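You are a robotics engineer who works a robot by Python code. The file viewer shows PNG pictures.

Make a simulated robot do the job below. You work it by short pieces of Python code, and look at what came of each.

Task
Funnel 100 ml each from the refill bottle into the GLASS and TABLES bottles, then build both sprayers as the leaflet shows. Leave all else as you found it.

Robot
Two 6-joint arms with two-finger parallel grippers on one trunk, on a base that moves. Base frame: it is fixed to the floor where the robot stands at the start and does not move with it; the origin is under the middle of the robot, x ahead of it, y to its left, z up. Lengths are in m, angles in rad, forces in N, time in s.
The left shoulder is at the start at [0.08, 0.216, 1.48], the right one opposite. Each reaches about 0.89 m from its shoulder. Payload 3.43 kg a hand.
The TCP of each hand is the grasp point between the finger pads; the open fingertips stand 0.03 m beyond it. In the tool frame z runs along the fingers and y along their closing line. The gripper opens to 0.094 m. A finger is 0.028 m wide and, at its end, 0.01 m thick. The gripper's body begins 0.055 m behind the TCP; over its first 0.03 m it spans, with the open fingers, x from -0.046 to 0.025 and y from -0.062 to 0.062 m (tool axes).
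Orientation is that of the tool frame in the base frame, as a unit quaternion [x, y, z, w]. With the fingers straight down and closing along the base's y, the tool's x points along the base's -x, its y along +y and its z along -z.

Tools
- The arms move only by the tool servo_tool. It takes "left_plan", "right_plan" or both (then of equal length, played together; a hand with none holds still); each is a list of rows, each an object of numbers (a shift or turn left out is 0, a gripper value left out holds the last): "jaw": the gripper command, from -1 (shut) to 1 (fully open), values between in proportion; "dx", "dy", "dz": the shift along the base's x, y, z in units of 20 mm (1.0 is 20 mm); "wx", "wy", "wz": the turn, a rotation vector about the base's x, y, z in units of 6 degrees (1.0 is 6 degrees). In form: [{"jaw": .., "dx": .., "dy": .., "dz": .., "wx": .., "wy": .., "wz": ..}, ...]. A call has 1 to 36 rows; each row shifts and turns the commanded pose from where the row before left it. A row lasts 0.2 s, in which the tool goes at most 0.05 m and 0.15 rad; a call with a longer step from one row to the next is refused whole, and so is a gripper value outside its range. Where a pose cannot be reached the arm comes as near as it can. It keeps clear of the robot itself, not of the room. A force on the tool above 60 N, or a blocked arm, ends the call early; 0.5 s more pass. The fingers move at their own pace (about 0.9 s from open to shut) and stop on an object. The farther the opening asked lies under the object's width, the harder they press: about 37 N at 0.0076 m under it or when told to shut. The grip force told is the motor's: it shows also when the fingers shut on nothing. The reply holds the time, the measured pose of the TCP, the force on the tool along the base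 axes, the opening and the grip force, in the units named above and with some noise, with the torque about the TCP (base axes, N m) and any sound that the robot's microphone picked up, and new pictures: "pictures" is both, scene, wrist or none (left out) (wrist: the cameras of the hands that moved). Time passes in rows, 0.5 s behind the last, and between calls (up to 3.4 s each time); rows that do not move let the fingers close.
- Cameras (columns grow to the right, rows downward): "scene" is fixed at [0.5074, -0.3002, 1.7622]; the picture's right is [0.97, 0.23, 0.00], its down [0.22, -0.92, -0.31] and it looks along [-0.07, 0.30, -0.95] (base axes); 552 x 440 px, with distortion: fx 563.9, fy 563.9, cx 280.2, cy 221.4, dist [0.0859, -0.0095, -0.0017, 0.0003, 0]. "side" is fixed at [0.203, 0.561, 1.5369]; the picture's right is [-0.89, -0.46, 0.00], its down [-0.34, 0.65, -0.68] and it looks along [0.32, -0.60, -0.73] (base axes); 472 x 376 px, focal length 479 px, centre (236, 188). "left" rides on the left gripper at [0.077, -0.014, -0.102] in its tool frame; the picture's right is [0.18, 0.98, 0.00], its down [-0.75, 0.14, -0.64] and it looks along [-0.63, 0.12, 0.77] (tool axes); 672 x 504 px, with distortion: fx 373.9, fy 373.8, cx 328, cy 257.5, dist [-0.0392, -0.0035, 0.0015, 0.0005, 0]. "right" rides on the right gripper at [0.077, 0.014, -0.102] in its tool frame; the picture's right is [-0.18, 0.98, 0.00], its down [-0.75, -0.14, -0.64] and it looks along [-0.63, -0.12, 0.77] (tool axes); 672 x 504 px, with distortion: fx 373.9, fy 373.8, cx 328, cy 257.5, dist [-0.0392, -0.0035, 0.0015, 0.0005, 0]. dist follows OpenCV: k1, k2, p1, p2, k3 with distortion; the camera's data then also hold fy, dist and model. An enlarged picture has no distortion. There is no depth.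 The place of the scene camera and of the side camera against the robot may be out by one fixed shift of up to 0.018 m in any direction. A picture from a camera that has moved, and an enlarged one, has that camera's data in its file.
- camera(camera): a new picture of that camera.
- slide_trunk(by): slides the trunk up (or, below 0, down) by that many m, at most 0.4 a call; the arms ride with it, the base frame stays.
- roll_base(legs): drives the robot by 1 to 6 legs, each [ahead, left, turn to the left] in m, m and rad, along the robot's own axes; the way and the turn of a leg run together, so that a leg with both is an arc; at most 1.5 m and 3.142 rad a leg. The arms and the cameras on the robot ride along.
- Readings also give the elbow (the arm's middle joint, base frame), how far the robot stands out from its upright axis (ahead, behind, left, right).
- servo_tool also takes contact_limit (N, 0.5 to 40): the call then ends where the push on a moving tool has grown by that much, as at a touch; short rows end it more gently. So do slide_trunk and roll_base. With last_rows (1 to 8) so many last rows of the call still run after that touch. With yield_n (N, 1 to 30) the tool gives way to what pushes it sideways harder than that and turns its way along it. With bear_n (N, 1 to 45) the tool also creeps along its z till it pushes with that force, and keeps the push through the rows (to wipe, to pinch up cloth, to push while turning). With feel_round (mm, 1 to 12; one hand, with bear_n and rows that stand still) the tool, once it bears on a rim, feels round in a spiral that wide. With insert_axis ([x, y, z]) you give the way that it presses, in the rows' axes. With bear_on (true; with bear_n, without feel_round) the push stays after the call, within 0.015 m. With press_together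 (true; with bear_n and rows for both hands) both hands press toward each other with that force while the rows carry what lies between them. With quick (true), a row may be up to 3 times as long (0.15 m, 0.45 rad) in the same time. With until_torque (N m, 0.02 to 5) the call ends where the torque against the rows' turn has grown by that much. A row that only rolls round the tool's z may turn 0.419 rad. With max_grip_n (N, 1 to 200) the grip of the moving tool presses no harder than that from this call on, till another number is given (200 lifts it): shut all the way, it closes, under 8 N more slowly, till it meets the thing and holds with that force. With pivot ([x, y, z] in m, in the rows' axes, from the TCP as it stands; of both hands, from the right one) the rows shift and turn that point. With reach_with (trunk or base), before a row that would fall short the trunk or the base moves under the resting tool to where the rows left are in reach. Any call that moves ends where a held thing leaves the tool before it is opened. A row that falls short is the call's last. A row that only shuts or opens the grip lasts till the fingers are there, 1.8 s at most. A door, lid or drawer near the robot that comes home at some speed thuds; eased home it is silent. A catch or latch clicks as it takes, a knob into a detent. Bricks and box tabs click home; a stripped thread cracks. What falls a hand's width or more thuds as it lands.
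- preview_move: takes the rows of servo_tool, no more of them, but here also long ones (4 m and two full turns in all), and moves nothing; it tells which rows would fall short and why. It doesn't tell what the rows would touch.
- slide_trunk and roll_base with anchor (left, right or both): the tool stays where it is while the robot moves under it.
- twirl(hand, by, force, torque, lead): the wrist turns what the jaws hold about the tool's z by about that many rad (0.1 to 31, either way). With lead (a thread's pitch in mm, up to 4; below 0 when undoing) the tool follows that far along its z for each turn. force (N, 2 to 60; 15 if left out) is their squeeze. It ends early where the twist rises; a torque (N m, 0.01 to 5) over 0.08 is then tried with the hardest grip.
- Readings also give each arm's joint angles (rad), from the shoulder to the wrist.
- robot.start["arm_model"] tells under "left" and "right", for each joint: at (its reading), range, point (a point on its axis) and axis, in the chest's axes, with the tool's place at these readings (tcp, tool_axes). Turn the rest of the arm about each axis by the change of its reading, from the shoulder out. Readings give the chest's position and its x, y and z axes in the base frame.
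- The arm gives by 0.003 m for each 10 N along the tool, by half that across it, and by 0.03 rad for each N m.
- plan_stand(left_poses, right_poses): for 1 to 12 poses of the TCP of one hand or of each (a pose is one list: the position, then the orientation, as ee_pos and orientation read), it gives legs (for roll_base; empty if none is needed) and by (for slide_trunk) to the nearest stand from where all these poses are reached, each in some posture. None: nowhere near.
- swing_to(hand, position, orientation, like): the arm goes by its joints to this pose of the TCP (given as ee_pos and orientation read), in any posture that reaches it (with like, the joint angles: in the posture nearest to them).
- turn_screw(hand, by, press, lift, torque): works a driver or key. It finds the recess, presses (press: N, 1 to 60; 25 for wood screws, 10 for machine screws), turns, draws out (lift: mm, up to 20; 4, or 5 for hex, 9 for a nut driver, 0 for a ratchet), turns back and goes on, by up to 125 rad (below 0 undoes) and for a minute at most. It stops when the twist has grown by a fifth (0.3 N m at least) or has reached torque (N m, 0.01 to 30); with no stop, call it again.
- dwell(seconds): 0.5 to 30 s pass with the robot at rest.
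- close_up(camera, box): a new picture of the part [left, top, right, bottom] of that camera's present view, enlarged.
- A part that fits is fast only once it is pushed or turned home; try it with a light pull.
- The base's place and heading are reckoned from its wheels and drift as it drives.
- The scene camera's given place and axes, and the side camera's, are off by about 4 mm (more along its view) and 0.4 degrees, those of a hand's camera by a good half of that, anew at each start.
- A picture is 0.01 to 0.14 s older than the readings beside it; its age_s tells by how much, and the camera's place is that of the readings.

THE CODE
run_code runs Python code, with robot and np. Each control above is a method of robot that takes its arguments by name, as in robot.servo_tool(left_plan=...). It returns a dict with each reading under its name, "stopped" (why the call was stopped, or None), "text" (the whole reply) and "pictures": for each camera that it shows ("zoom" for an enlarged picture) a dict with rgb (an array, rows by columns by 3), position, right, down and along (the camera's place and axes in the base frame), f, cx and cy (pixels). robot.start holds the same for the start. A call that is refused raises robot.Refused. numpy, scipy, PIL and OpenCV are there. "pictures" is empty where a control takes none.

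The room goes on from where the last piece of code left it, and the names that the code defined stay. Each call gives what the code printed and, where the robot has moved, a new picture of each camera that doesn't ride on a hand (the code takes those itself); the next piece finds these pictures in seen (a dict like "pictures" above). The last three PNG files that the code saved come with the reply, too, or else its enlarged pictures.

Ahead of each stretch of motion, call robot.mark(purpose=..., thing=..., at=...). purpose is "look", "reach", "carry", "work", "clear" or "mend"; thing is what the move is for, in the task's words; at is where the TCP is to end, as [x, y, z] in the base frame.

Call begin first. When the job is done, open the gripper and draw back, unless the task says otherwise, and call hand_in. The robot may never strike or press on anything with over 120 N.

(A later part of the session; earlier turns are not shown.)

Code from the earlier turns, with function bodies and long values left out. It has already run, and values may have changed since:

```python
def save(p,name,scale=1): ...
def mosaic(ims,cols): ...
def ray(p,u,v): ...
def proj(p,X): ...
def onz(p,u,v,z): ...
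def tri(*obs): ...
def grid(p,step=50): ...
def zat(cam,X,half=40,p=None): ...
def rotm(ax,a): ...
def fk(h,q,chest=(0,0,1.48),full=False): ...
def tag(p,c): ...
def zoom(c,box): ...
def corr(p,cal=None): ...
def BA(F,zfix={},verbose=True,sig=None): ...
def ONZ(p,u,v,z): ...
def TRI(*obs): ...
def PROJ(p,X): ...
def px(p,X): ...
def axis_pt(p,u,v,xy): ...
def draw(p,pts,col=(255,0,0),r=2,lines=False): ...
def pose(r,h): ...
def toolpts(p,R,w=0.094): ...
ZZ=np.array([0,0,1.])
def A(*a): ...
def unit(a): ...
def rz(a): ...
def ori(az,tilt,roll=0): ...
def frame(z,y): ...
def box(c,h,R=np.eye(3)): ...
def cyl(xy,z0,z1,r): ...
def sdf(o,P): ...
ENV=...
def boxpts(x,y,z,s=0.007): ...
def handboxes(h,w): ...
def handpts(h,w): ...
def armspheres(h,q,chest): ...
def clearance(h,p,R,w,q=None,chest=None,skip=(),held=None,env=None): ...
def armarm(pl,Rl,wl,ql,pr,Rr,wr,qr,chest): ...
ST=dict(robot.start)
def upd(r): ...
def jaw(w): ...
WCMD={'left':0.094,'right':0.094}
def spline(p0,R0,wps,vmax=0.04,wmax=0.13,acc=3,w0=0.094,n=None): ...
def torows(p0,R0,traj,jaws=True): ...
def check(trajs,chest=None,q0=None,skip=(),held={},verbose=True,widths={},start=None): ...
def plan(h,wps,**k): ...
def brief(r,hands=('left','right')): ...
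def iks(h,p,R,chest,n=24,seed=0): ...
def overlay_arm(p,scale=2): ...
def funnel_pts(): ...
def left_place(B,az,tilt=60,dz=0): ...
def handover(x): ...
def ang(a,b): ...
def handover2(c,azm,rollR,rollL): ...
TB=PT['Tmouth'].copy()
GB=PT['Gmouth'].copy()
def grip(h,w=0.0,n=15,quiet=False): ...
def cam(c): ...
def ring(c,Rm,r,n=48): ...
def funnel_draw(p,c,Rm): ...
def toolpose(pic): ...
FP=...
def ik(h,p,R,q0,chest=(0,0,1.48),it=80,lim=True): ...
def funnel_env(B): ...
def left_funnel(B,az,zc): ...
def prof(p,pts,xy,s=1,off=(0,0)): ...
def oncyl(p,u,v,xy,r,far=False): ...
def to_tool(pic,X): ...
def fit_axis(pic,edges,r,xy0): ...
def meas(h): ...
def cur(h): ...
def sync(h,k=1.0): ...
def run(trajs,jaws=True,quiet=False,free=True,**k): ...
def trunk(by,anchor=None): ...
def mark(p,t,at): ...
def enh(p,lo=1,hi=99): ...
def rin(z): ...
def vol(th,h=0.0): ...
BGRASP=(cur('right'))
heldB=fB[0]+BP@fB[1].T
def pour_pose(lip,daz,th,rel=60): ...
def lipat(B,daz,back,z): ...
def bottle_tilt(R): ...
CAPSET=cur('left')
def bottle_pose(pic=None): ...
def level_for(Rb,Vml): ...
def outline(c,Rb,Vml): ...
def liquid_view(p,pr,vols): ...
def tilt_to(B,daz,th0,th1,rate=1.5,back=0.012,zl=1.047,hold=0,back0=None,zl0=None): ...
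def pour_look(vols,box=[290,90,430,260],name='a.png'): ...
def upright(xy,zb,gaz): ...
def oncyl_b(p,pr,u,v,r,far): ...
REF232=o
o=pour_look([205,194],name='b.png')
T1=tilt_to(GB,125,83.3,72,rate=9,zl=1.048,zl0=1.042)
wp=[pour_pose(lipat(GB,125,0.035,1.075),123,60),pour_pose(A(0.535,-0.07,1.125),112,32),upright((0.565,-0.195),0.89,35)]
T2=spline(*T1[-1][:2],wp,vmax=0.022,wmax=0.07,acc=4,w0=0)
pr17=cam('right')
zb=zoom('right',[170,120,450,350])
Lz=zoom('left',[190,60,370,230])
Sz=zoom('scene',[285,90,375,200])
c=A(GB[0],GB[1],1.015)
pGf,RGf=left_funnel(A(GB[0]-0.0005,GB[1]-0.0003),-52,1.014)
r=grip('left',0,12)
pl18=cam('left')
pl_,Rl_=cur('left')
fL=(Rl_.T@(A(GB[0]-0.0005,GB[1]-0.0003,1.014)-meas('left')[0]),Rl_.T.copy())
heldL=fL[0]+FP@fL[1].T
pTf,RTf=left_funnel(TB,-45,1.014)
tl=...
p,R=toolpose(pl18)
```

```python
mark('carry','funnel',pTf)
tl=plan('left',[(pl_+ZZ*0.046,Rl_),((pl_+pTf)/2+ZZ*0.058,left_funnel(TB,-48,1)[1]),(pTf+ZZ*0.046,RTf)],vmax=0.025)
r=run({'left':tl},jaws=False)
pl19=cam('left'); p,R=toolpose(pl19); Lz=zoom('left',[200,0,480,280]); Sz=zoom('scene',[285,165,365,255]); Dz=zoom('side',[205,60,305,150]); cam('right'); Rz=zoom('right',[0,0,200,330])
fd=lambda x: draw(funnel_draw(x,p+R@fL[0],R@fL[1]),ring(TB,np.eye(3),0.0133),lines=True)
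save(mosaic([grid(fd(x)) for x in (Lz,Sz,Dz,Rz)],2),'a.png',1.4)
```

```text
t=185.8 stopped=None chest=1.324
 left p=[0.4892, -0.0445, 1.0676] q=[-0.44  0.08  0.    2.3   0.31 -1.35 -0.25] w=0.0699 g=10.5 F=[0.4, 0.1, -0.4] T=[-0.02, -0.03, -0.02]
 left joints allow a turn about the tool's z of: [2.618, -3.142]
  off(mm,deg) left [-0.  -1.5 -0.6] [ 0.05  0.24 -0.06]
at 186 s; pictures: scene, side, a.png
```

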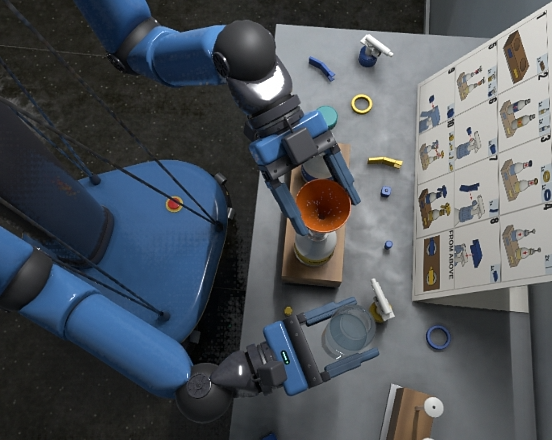

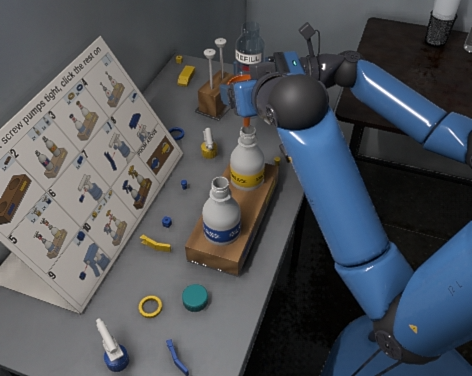

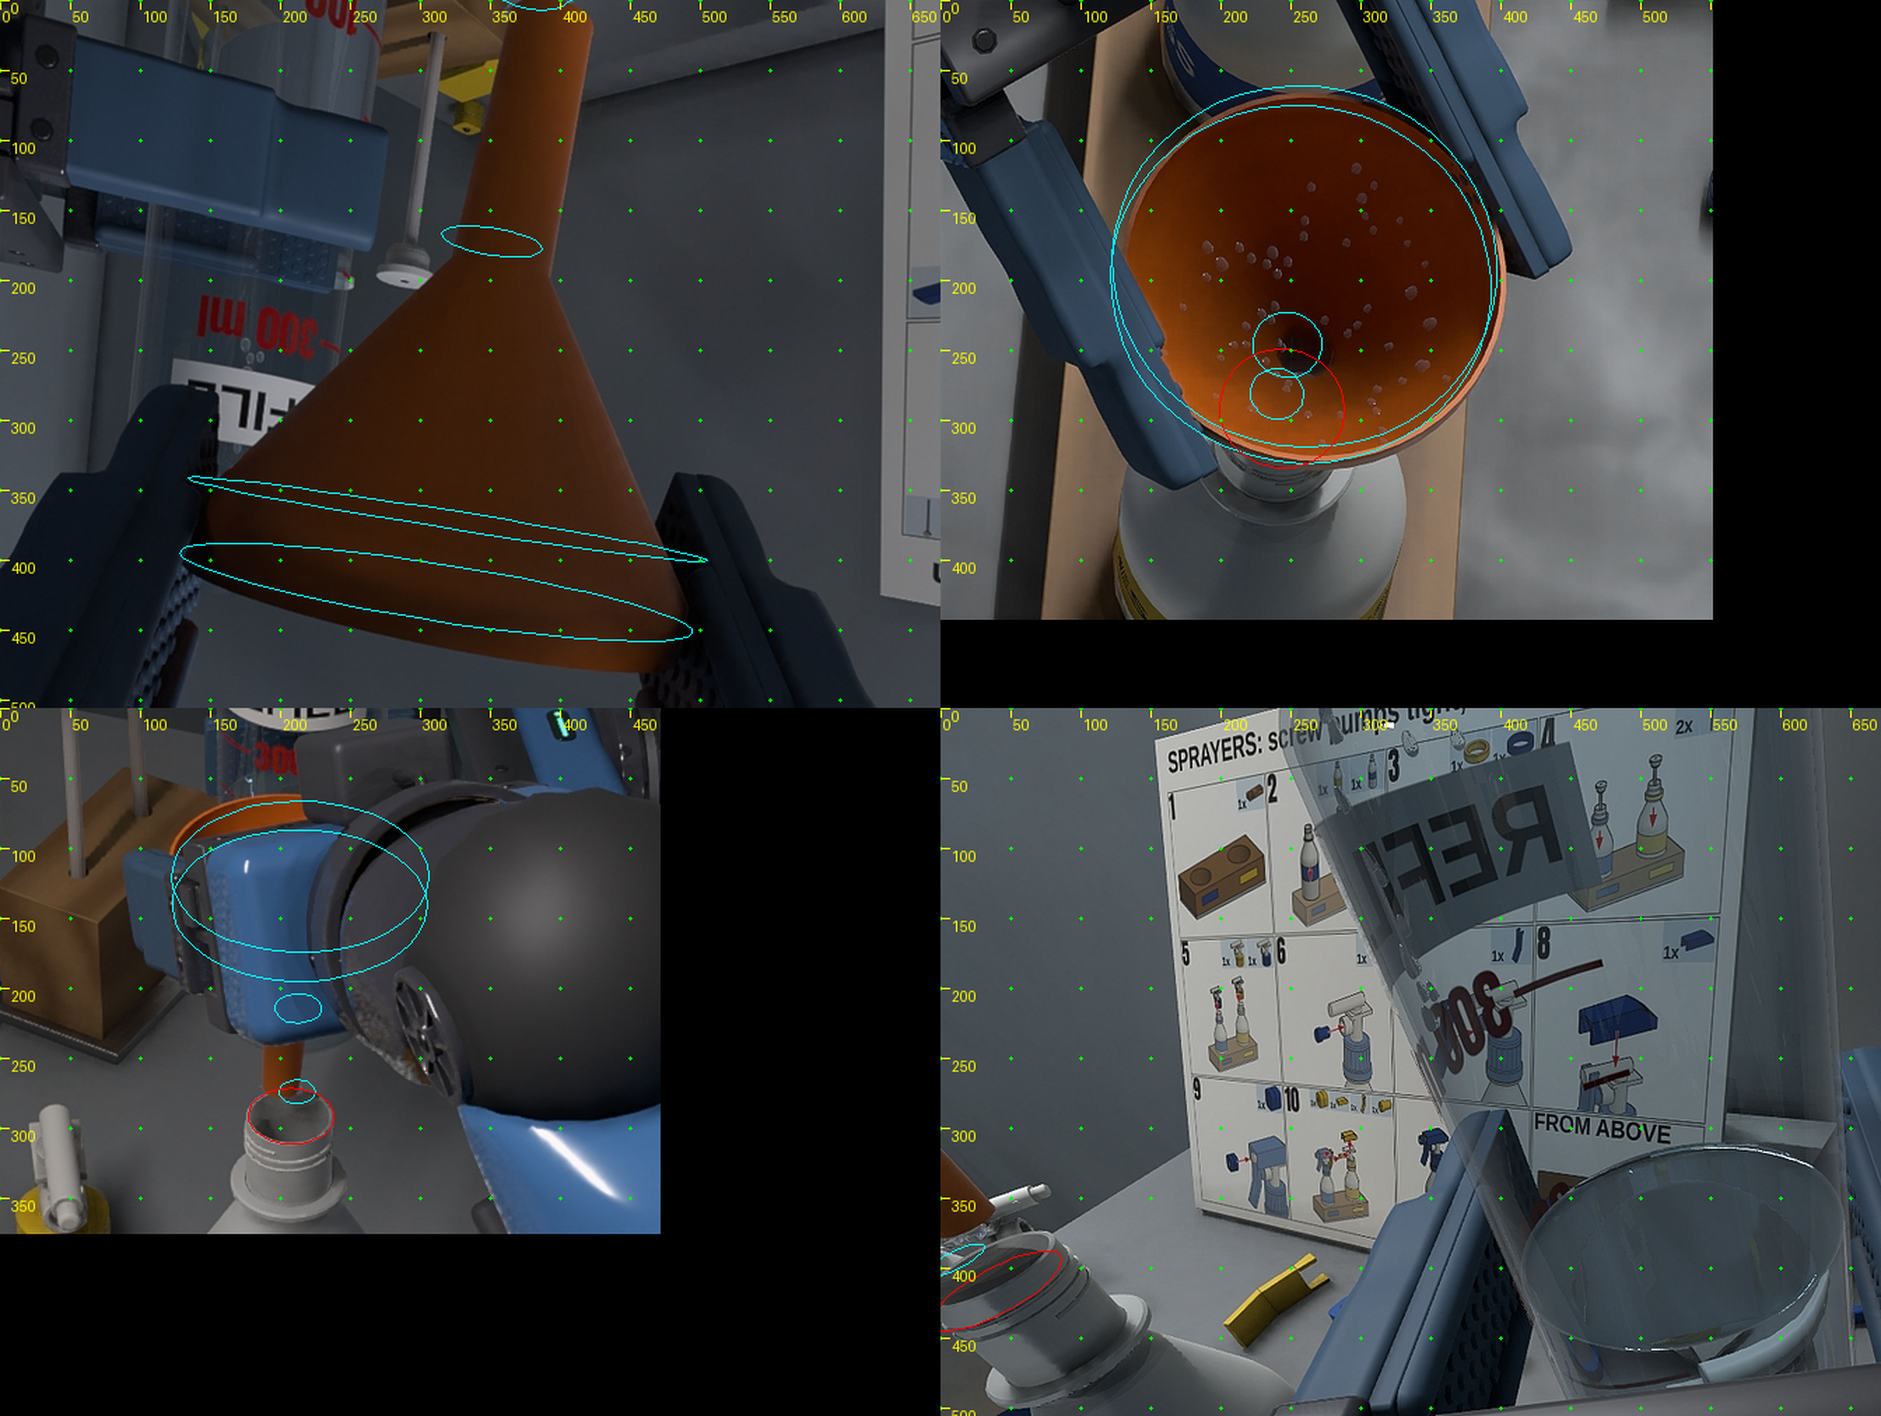

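```python
pl_,Rl_=cur('left')
tl=plan('left',[(pl_+A(-0.002,0,-0.012),Rl_),(pl_+A(-0.002,0,-0.049),Rl_)],vmax=0.012)
r=run({'left':tl},jaws=False)
pl20=cam('left'); Lz=zoom('left',[200,0,480,280])
save(grid(funnel_draw(Lz,A(TB[0],TB[1],1.014),np.eye(3))),'a.png',1.4)
```

```text
t=187.3 stopped=None chest=1.324
 left p=[0.4868, -0.0426, 1.0196] q=[-0.44 -0.01  0.    2.22  0.32 -1.19 -0.3 ] w=0.0699 g=10.4 F=[-0.4, -0.1, 2.0] T=[0.03, -0.01, 0.0]
 left joints allow a turn about the tool's z of: [2.618, -3.316]
  off(mm,deg) left [-0.4  0.8  0.6] [-0.12  0.06 -0.11]
at 187 s; pictures: scene, side, a.png
```

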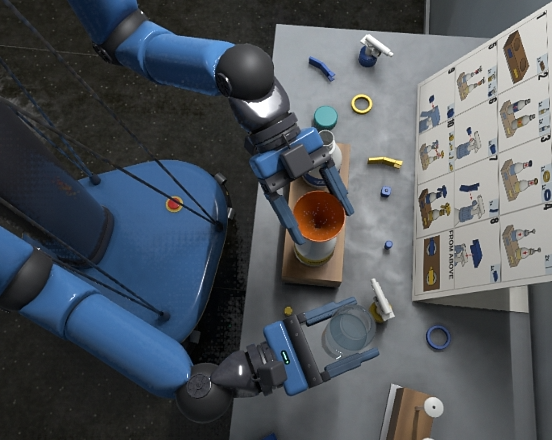

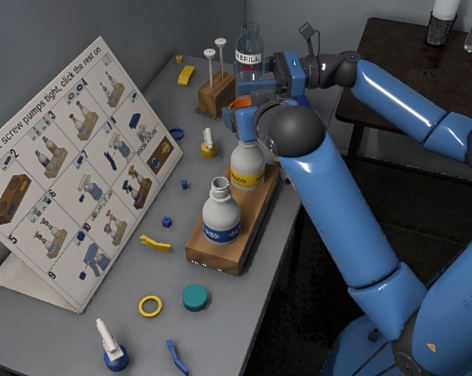

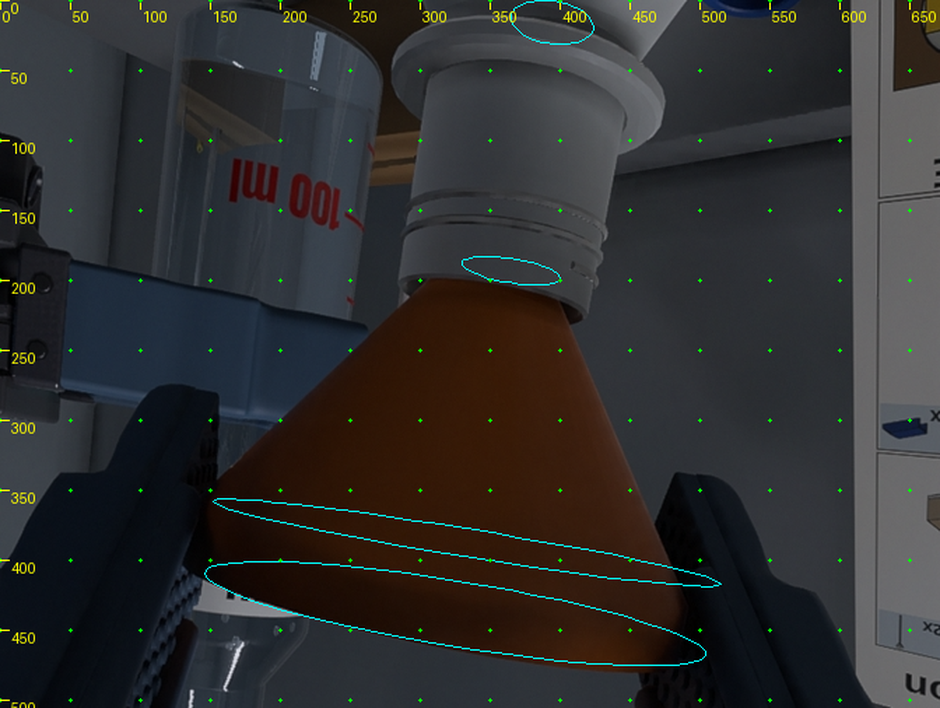

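```python
FUN_T=cur('left')
ENV.update({'fun':cyl(TB,1.008,1.0205,0.037),'fun2':cyl(TB,0.99,1.008,0.03)})
pl_,Rl_=cur('left'); WCMD['left']=0.094
pcs=CAPSET[0]
tl=plan('left',[(pl_-Rl_[:,2]*0.045+ZZ*0.02,Rl_),(A(0.47,0.10,1.07),ori(-40,48)),(A(0.485,0.215,0.97),ori(-10,28),0.075),(pcs+A(0.002,0,0.055),ori(0,8),0.066)],vmax=0.03)
wp=[pour_pose(A(0.545,-0.15,1.115),100,28),pour_pose(lipat(TB,105,0.03,1.068),105,62),pour_pose(lipat(TB,105,0.013,1.046),105,78)]
tr=plan('right',wp,vmax=0.02,wmax=0.07,acc=5)
tr=[(*cur('right'),0.0)]*2+tr
q,st=check({'left':tl,'right':tr},held={'right':heldB},widths={'right':0.062})
for th in (82,86,89):
    p,R=pour_pose(lipat(TB,105,0.012,1.042),105,th); qq,e=ik('right',p,R,q['right'],ST['chest position']); print(th,qq.round(2),clearance('right',p,R,0.062,qq,ST['chest position'],held=heldB)[:3])
```

```text
rows 26 {'left': {'err': 0.0, 'dq': 0.13, 'marg': 0.07, 'err_i': 25, 'dq_i': 3, 'j': (5, 16)}, 'right': {'err': 0.0, 'dq': 0.06, 'marg': 0.23, 'err_i': 25, 'dq_i': 20, 'j': (3, 24)}} armarm (0.083, 'leftfinger', 'rightbody', 0)
  near: [('l', 'fun', 0.0042, 'finger', 1), ('r', 'fun', 0.0095, 'held', 25), ('l', 'fun2', 0.0135, 'finger', 0), ('l', 'rack', 0.0205, 'finger', 16), ('r', 'fun2', 0.0238, 'held', 25), ('l', 'capdown', 0.033, 'finger', 16), ('l', 'Gneck', 0.0349, 'finger', 9)]
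  q: {'left': array([-0.01,  0.07,  0.  ,  2.  , -0.  , -1.94,  0.01]), 'right': array([ 0.07, -0.05,  0.  ,  2.34,  0.41, -1.29,  1.46])}
82 [ 0.04 -0.05  0.    2.35  0.34 -1.29  1.44] [(0.0082, 'fun', 'held'), (0.0223, 'fun2', 'held'), (0.0585, 'Tneck', 'held')]
86 [ 0.02 -0.04  0.    2.37  0.28 -1.31  1.41] [(0.0105, 'fun', 'held'), (0.0247, 'fun2', 'held'), (0.061, 'Tneck', 'held')]
89 [-0.   -0.03  0.    2.39  0.24 -1.33  1.4 ] [(0.0122, 'fun', 'held'), (0.0265, 'fun2', 'held'), (0.0628, 'Tneck', 'held')]
at 187 s; pictures: none, as the robot has not moved
```

```python
tl=plan('left',[(pl_-Rl_[:,2]*0.02+ZZ*0.015,Rl_),(pl_-Rl_[:,2]*0.045+ZZ*0.03,Rl_),(A(0.47,0.10,1.075),ori(-40,48)),(A(0.485,0.215,0.97),ori(-10,28),0.075),(pcs+A(0.002,0,0.055),ori(0,8),0.066)],vmax=0.03)
q,st=check({'left':tl,'right':tr},held={'right':heldB},widths={'right':0.062})
mark('clear','funnel',tl[-1][0])
r=grip('left',0.094,200,quiet=True)
mark('carry','refill bottle',tr[-1][0])
r=run({'left':tl,'right':tr})
def pour_look(vols,box=[280,170,420,400],name='a.png'):
    pr=cam('right'); print('tilt',bottle_tilt(toolpose(pr)[1]),bottle_tilt(meas('right')[1]))
    Si=zoom('scene',[280,170,380,270]); zb=zoom('right',[140,0,480,340]); Dz=zoom('side',[200,50,300,150])
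    save(mosaic([liquid_view(zb,pr,vols)['rgb'],liquid_view(Si,pr,vols)['rgb'],Dz['rgb']],3),name,0.98)
    return pr,None,Si,zb
o=pour_look([220,193])
```

```text
rows 26 {'left': {'err': 0.0, 'dq': 0.12, 'marg': 0.07, 'err_i': 25, 'dq_i': 3, 'j': (5, 16)}, 'right': {'err': 0.0, 'dq': 0.06, 'marg': 0.23, 'err_i': 25, 'dq_i': 20, 'j': (3, 24)}} armarm (0.0839, 'leftfinger', 'rightbody', 0)
  near: [('l', 'fun', 0.0083, 'finger', 0), ('r', 'fun', 0.0095, 'held', 25), ('l', 'fun2', 0.0154, 'finger', 0), ('l', 'rack', 0.0205, 'finger', 16), ('r', 'fun2', 0.0238, 'held', 25), ('l', 'capdown', 0.033, 'finger', 16), ('r', 'ypump', 0.0355, 'held', 0)]
  q: {'left': array([-0.01,  0.07,  0.  ,  2.  , -0.  , -1.94,  0.01]), 'right': array([ 0.07, -0.05,  0.  ,  2.34,  0.41, -1.29,  1.46])}
t=193.6 stopped=None chest=1.324
 left p=[0.4679, 0.213, 0.8834] q=[-0.    0.07  0.    2.01  0.   -1.93  0.  ] w=0.0657 g=0.0 F=[0.2, -0.1, -0.3] T=[-0.02, 0.0, 0.01]
 right p=[0.5287, -0.1699, 1.0407] q=[ 0.07 -0.05  0.    2.34  0.41 -1.3   1.46] w=0.0618 g=36.6 F=[0.6, -0.5, -2.3] T=[0.03, 0.0, 0.0]
 left joints allow a turn about the tool's z of: [2.967, -2.967]
 right joints allow a turn about the tool's z of: [1.396, -4.363]
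  off(mm,deg) left [ 0.9  0.4 -0.2] [-0.22 -0.15 -0.13]
  off(mm,deg) right [ 0.6 -0.8  0.9] [ 0.16  0.14 -0.03]
tilt 77.70285467362976 77.80994728909171
at 194 s; pictures: scene, side, a.png
```

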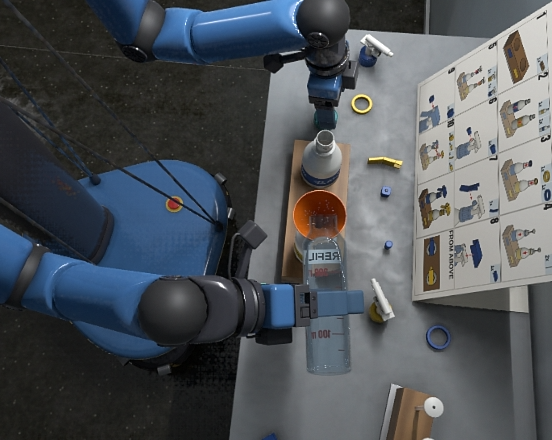

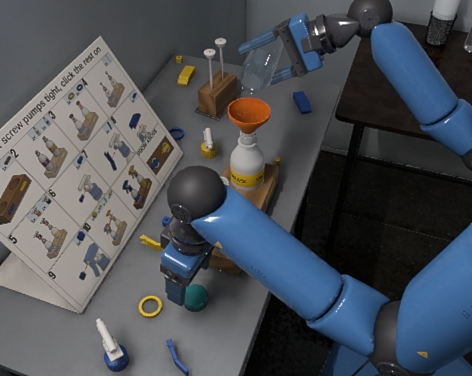

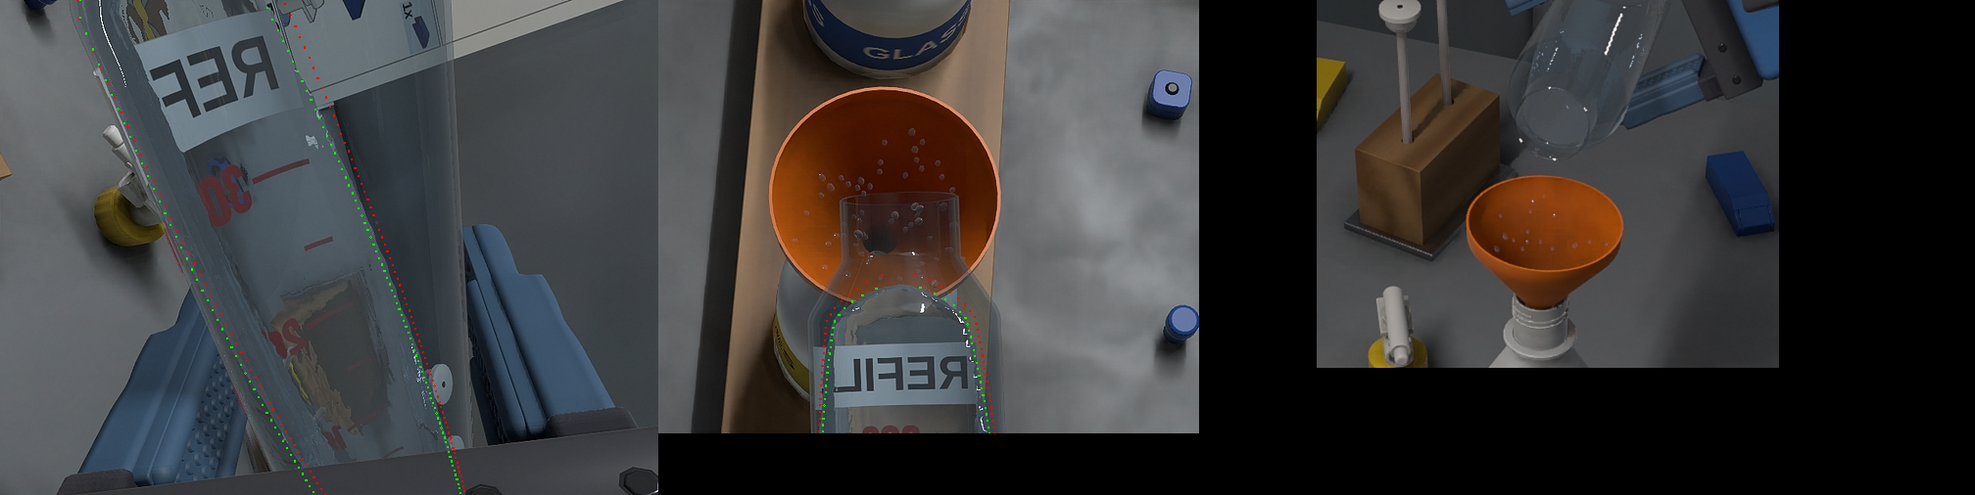

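```python
mark('work','refill bottle',pour_pose(lipat(TB,105,0.012,1.040),105,88.3)[0])
T=tilt_to(TB,105,78,82.5,rate=3.5,zl=1.042,zl0=1.046,back0=0.013)+tilt_to(TB,105,82.5,88.3,rate=0.85,zl=1.040,zl0=1.042)
r=run({'right':T[:21]},free=False,quiet=True); r=run({'right':T[21:]},free=False)
o=pour_look([130,100],name='a.png')
r=upd(robot.dwell(seconds=4)); print(r['time'],r['right_mean force'])
r=upd(robot.dwell(seconds=8)); print(r['time'],r['right_mean force'])
o=pour_look([105,94],name='b.png')
save(liquid_view(o[3],o[0],[121,105,94]),'c.png',2)
```

```text
t=203.2 stopped=None chest=1.324
 right p=[0.5262, -0.168, 1.0551] q=[ 0.01 -0.03  0.    2.39  0.26 -1.33  1.4 ] w=0.0620 g=36.4 F=[0.4, 0.1, -2.2] T=[0.0, -0.02, -0.03]
 right joints allow a turn about the tool's z of: [1.571, -4.363]
  off(mm,deg) right [-1.5 -0.5  1.4] [0.25 0.09 0.02]
tilt 87.78320997053683 88.03327640202609
208.4 [-0.04, -0.04, -1.61]
216.5 [0.0, -0.05, -1.5]
tilt 87.76221255736253 88.03327640202609
at 216 s; pictures: scene, side, a.png, b.png, c.png
```

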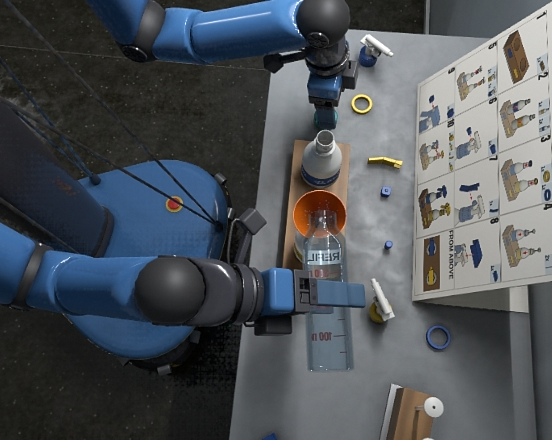

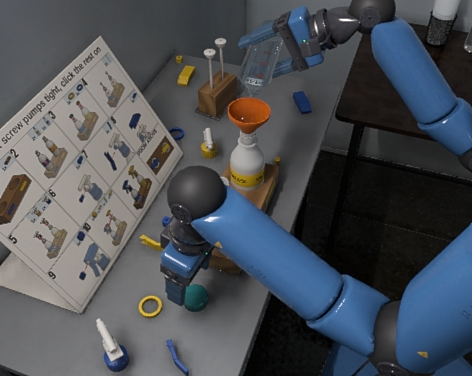

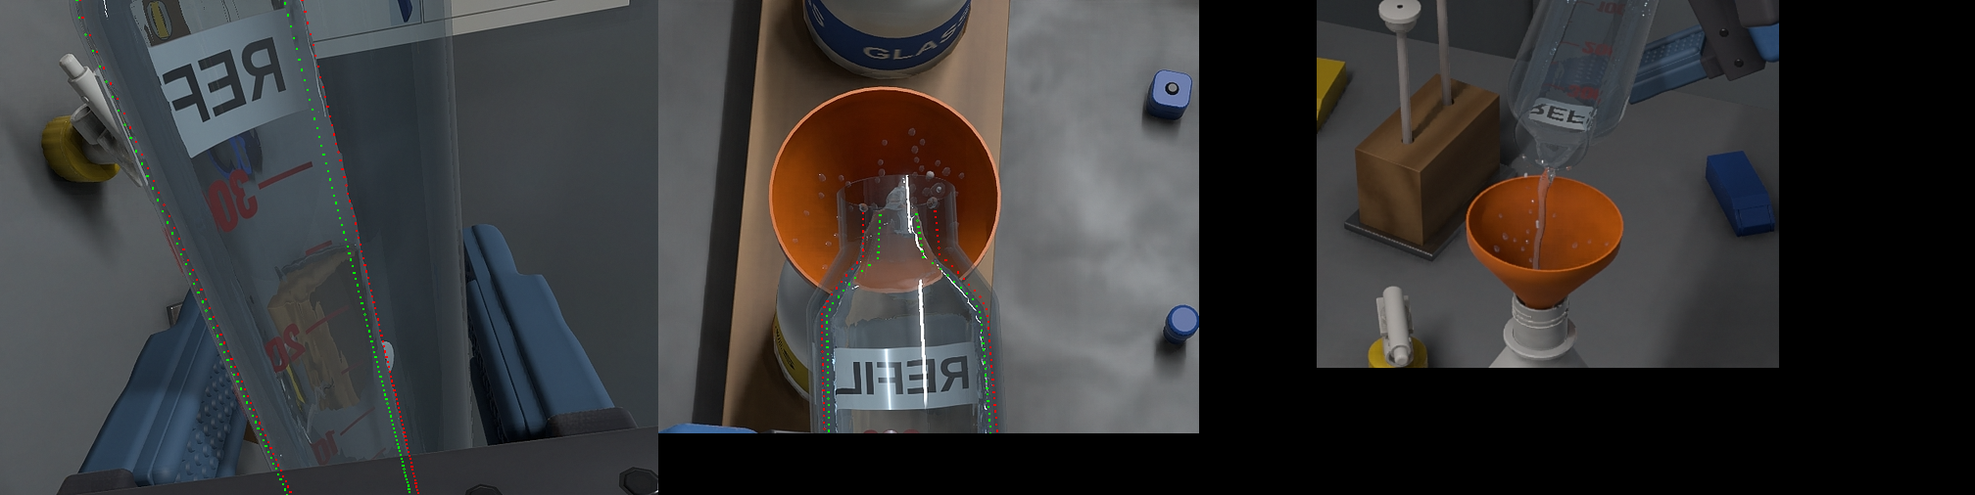

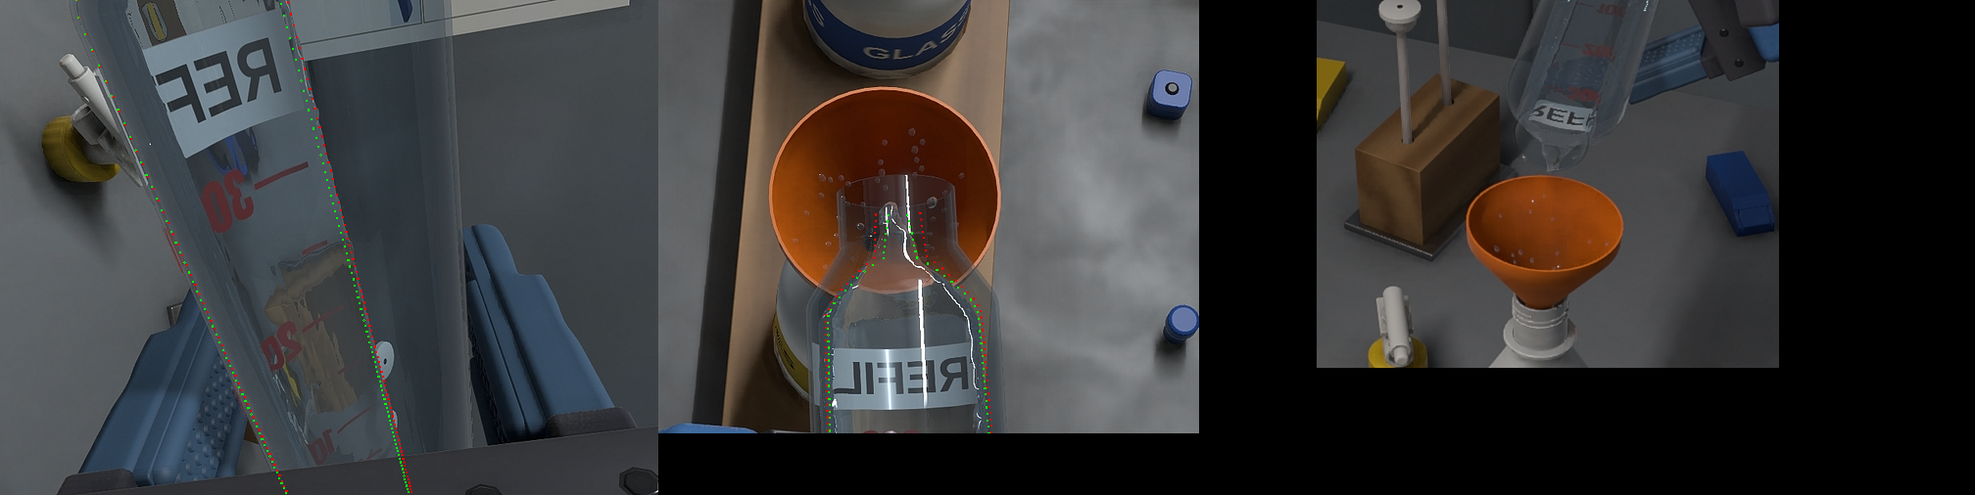

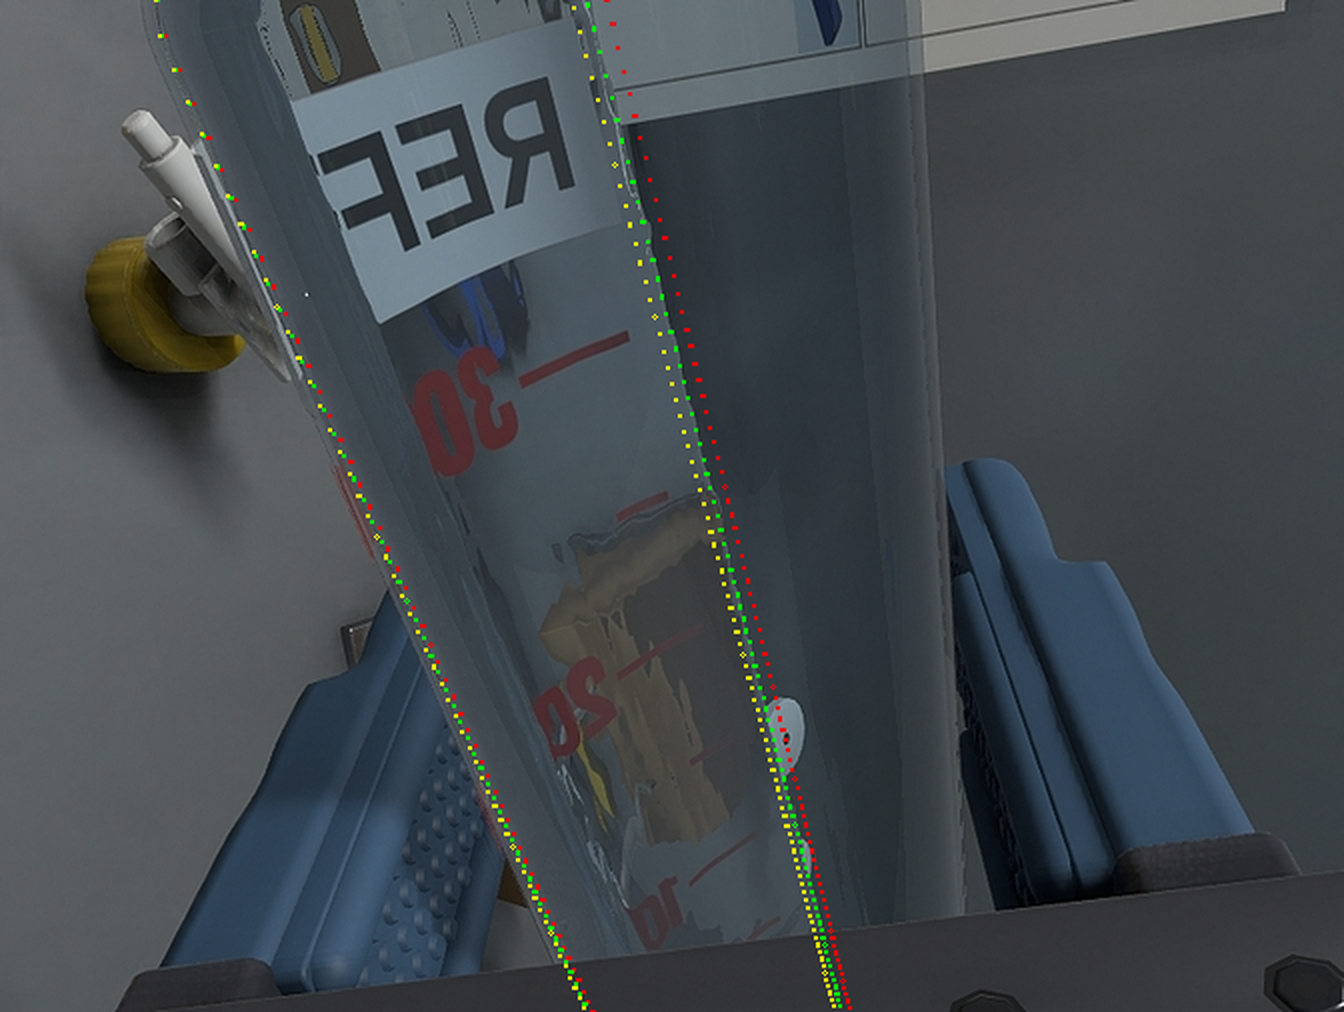

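```python
r=run({'right':tilt_to(TB,105,88.3,89.02,rate=1.0,zl=1.040)},free=False)
r=upd(robot.dwell(seconds=9)); print(r['time'],r['right_mean force'])
o=pour_look([105,94],name='b.png')
save(liquid_view(o[3],o[0],[121,105,94]),'c.png',2)
```

```text
t=217.6 stopped=None chest=1.324
 right p=[0.5281, -0.1683, 1.0563] q=[ 0.   -0.03  0.    2.39  0.24 -1.33  1.39] w=0.0620 g=36.0 F=[0.4, 0.2, -0.6] T=[0.04, 0.02, 0.01]
 right joints allow a turn about the tool's z of: [1.571, -4.363]
  off(mm,deg) right [ 0.5 -1.   1.2] [0.06 0.04 0.15]
226.7 [0.04, 0.04, -1.35]
tilt 88.86724345870789 88.95496865870167
at 227 s; pictures: scene, side, b.png, c.png
```

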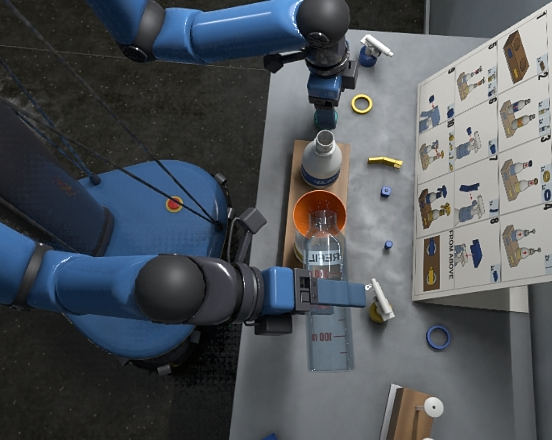

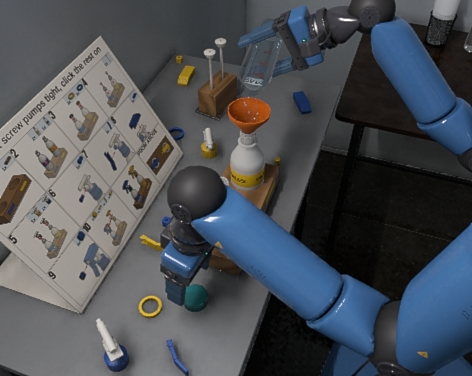

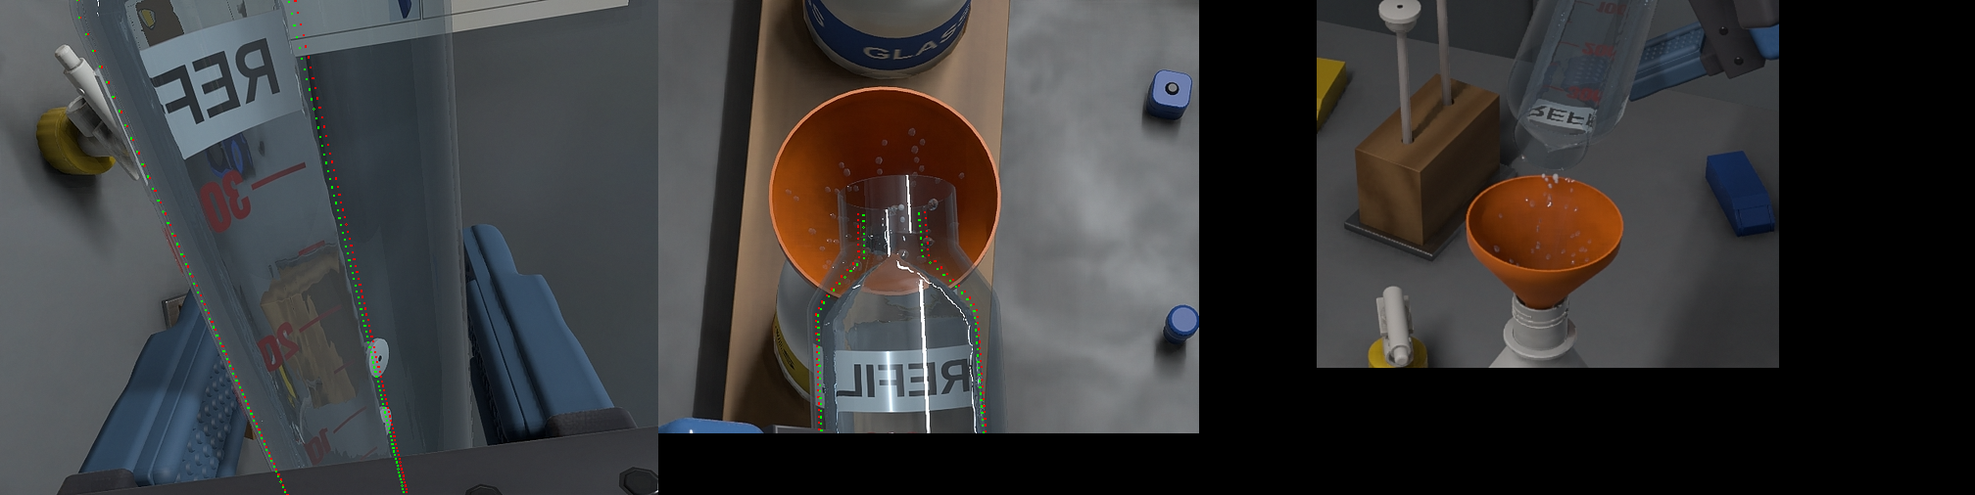

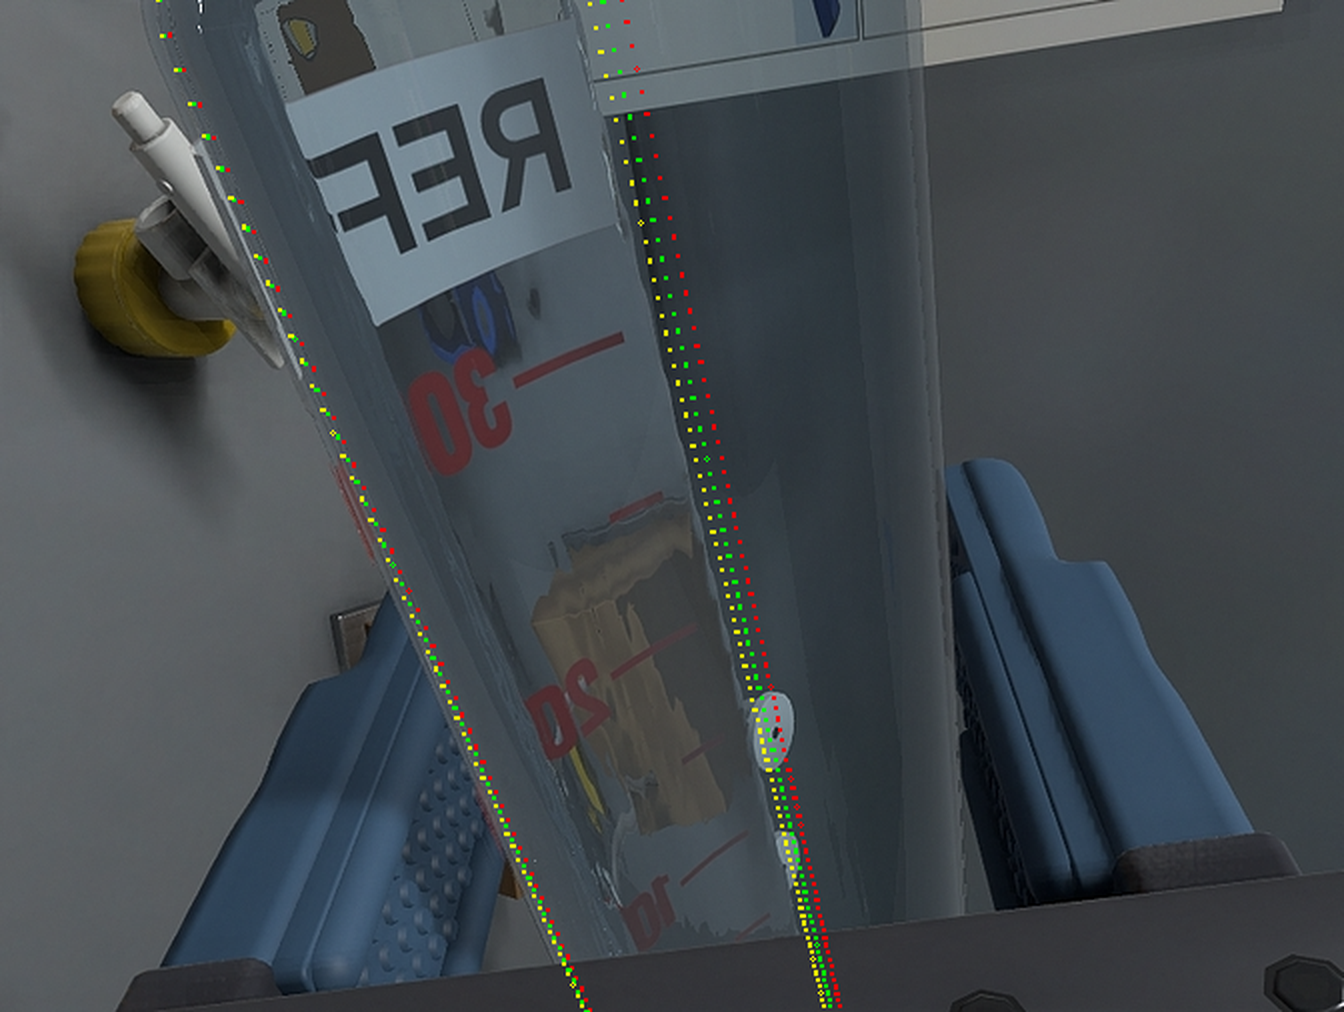

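```python
T1=tilt_to(TB,105,89.02,76,rate=10,zl=1.046,zl0=1.040)
pB0,RB0=BGRASP
wp=[pour_pose(lipat(TB,105,0.035,1.07),104,62),pour_pose(A(0.54,-0.16,1.09),102,28),(pB0+ZZ*0.045,RB0),(pB0+ZZ*0.008,RB0)]
T2=spline(*T1[-1][:2],wp,vmax=0.022,wmax=0.075,acc=4,w0=0)
pl21=cam('left'); x=draw(pl21,ring(A(0.4647,0.213,0.8207),np.eye(3),0.021),lines=True)
q,st=check({'right':T1+T2},held={'right':heldB},widths={'right':0.062})
mark('carry','refill bottle',pB0)
r=run({'right':T1+T2})
r=upd(robot.dwell(seconds=1.5))
pr22=cam('right'); zb=zoom('right',[210,200,450,360]); c,Rb=bottle_pose(pr22); sd=cam('side'); Dz=zat('side',c-ZZ*0.03,39.5,sd)
save(mosaic([grid(liquid_view(zb,pr22,[131,121,111])),grid(zb),grid(enh(Dz)),grid(x)],2),'a.png',1.4)
```

```text
rows 31 {'right': {'err': 0.0, 'dq': 0.07, 'marg': 0.19, 'err_i': 30, 'dq_i': 10, 'j': (3, 0)}} armarm (0.2513, 'leftwrist', 'rightcam', 0)
  near: [('r', 'fun', 0.0077, 'held', 6), ('r', 'table', 0.008, 'held', 30), ('r', 'fun2', 0.022, 'held', 6), ('r', 'bshroud', 0.0452, 'motor', 30), ('r', 'Tneck', 0.0584, 'held', 6), ('r', 'ypump', 0.0603, 'finger', 30), ('r', 'holder', 0.0725, 'finger', 30)]
  q: {'right': array([ 0.39, -0.1 ,  0.  ,  1.59,  1.64, -0.82,  1.46])}
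t=236.9 stopped=None chest=1.324
 right p=[0.5566, -0.2489, 0.8999] q=[ 0.39 -0.1   0.    1.6   1.64 -0.83  1.47] w=0.0621 g=36.0 F=[-0.2, -0.9, -0.5] T=[-0.04, -0.01, 0.01]
 right joints allow a turn about the tool's z of: [1.396, -4.363]
  off(mm,deg) right [-0.9 -0.8  3. ] [-0.17 -0.26  0.07]
at 238 s; pictures: scene, side, a.png
```

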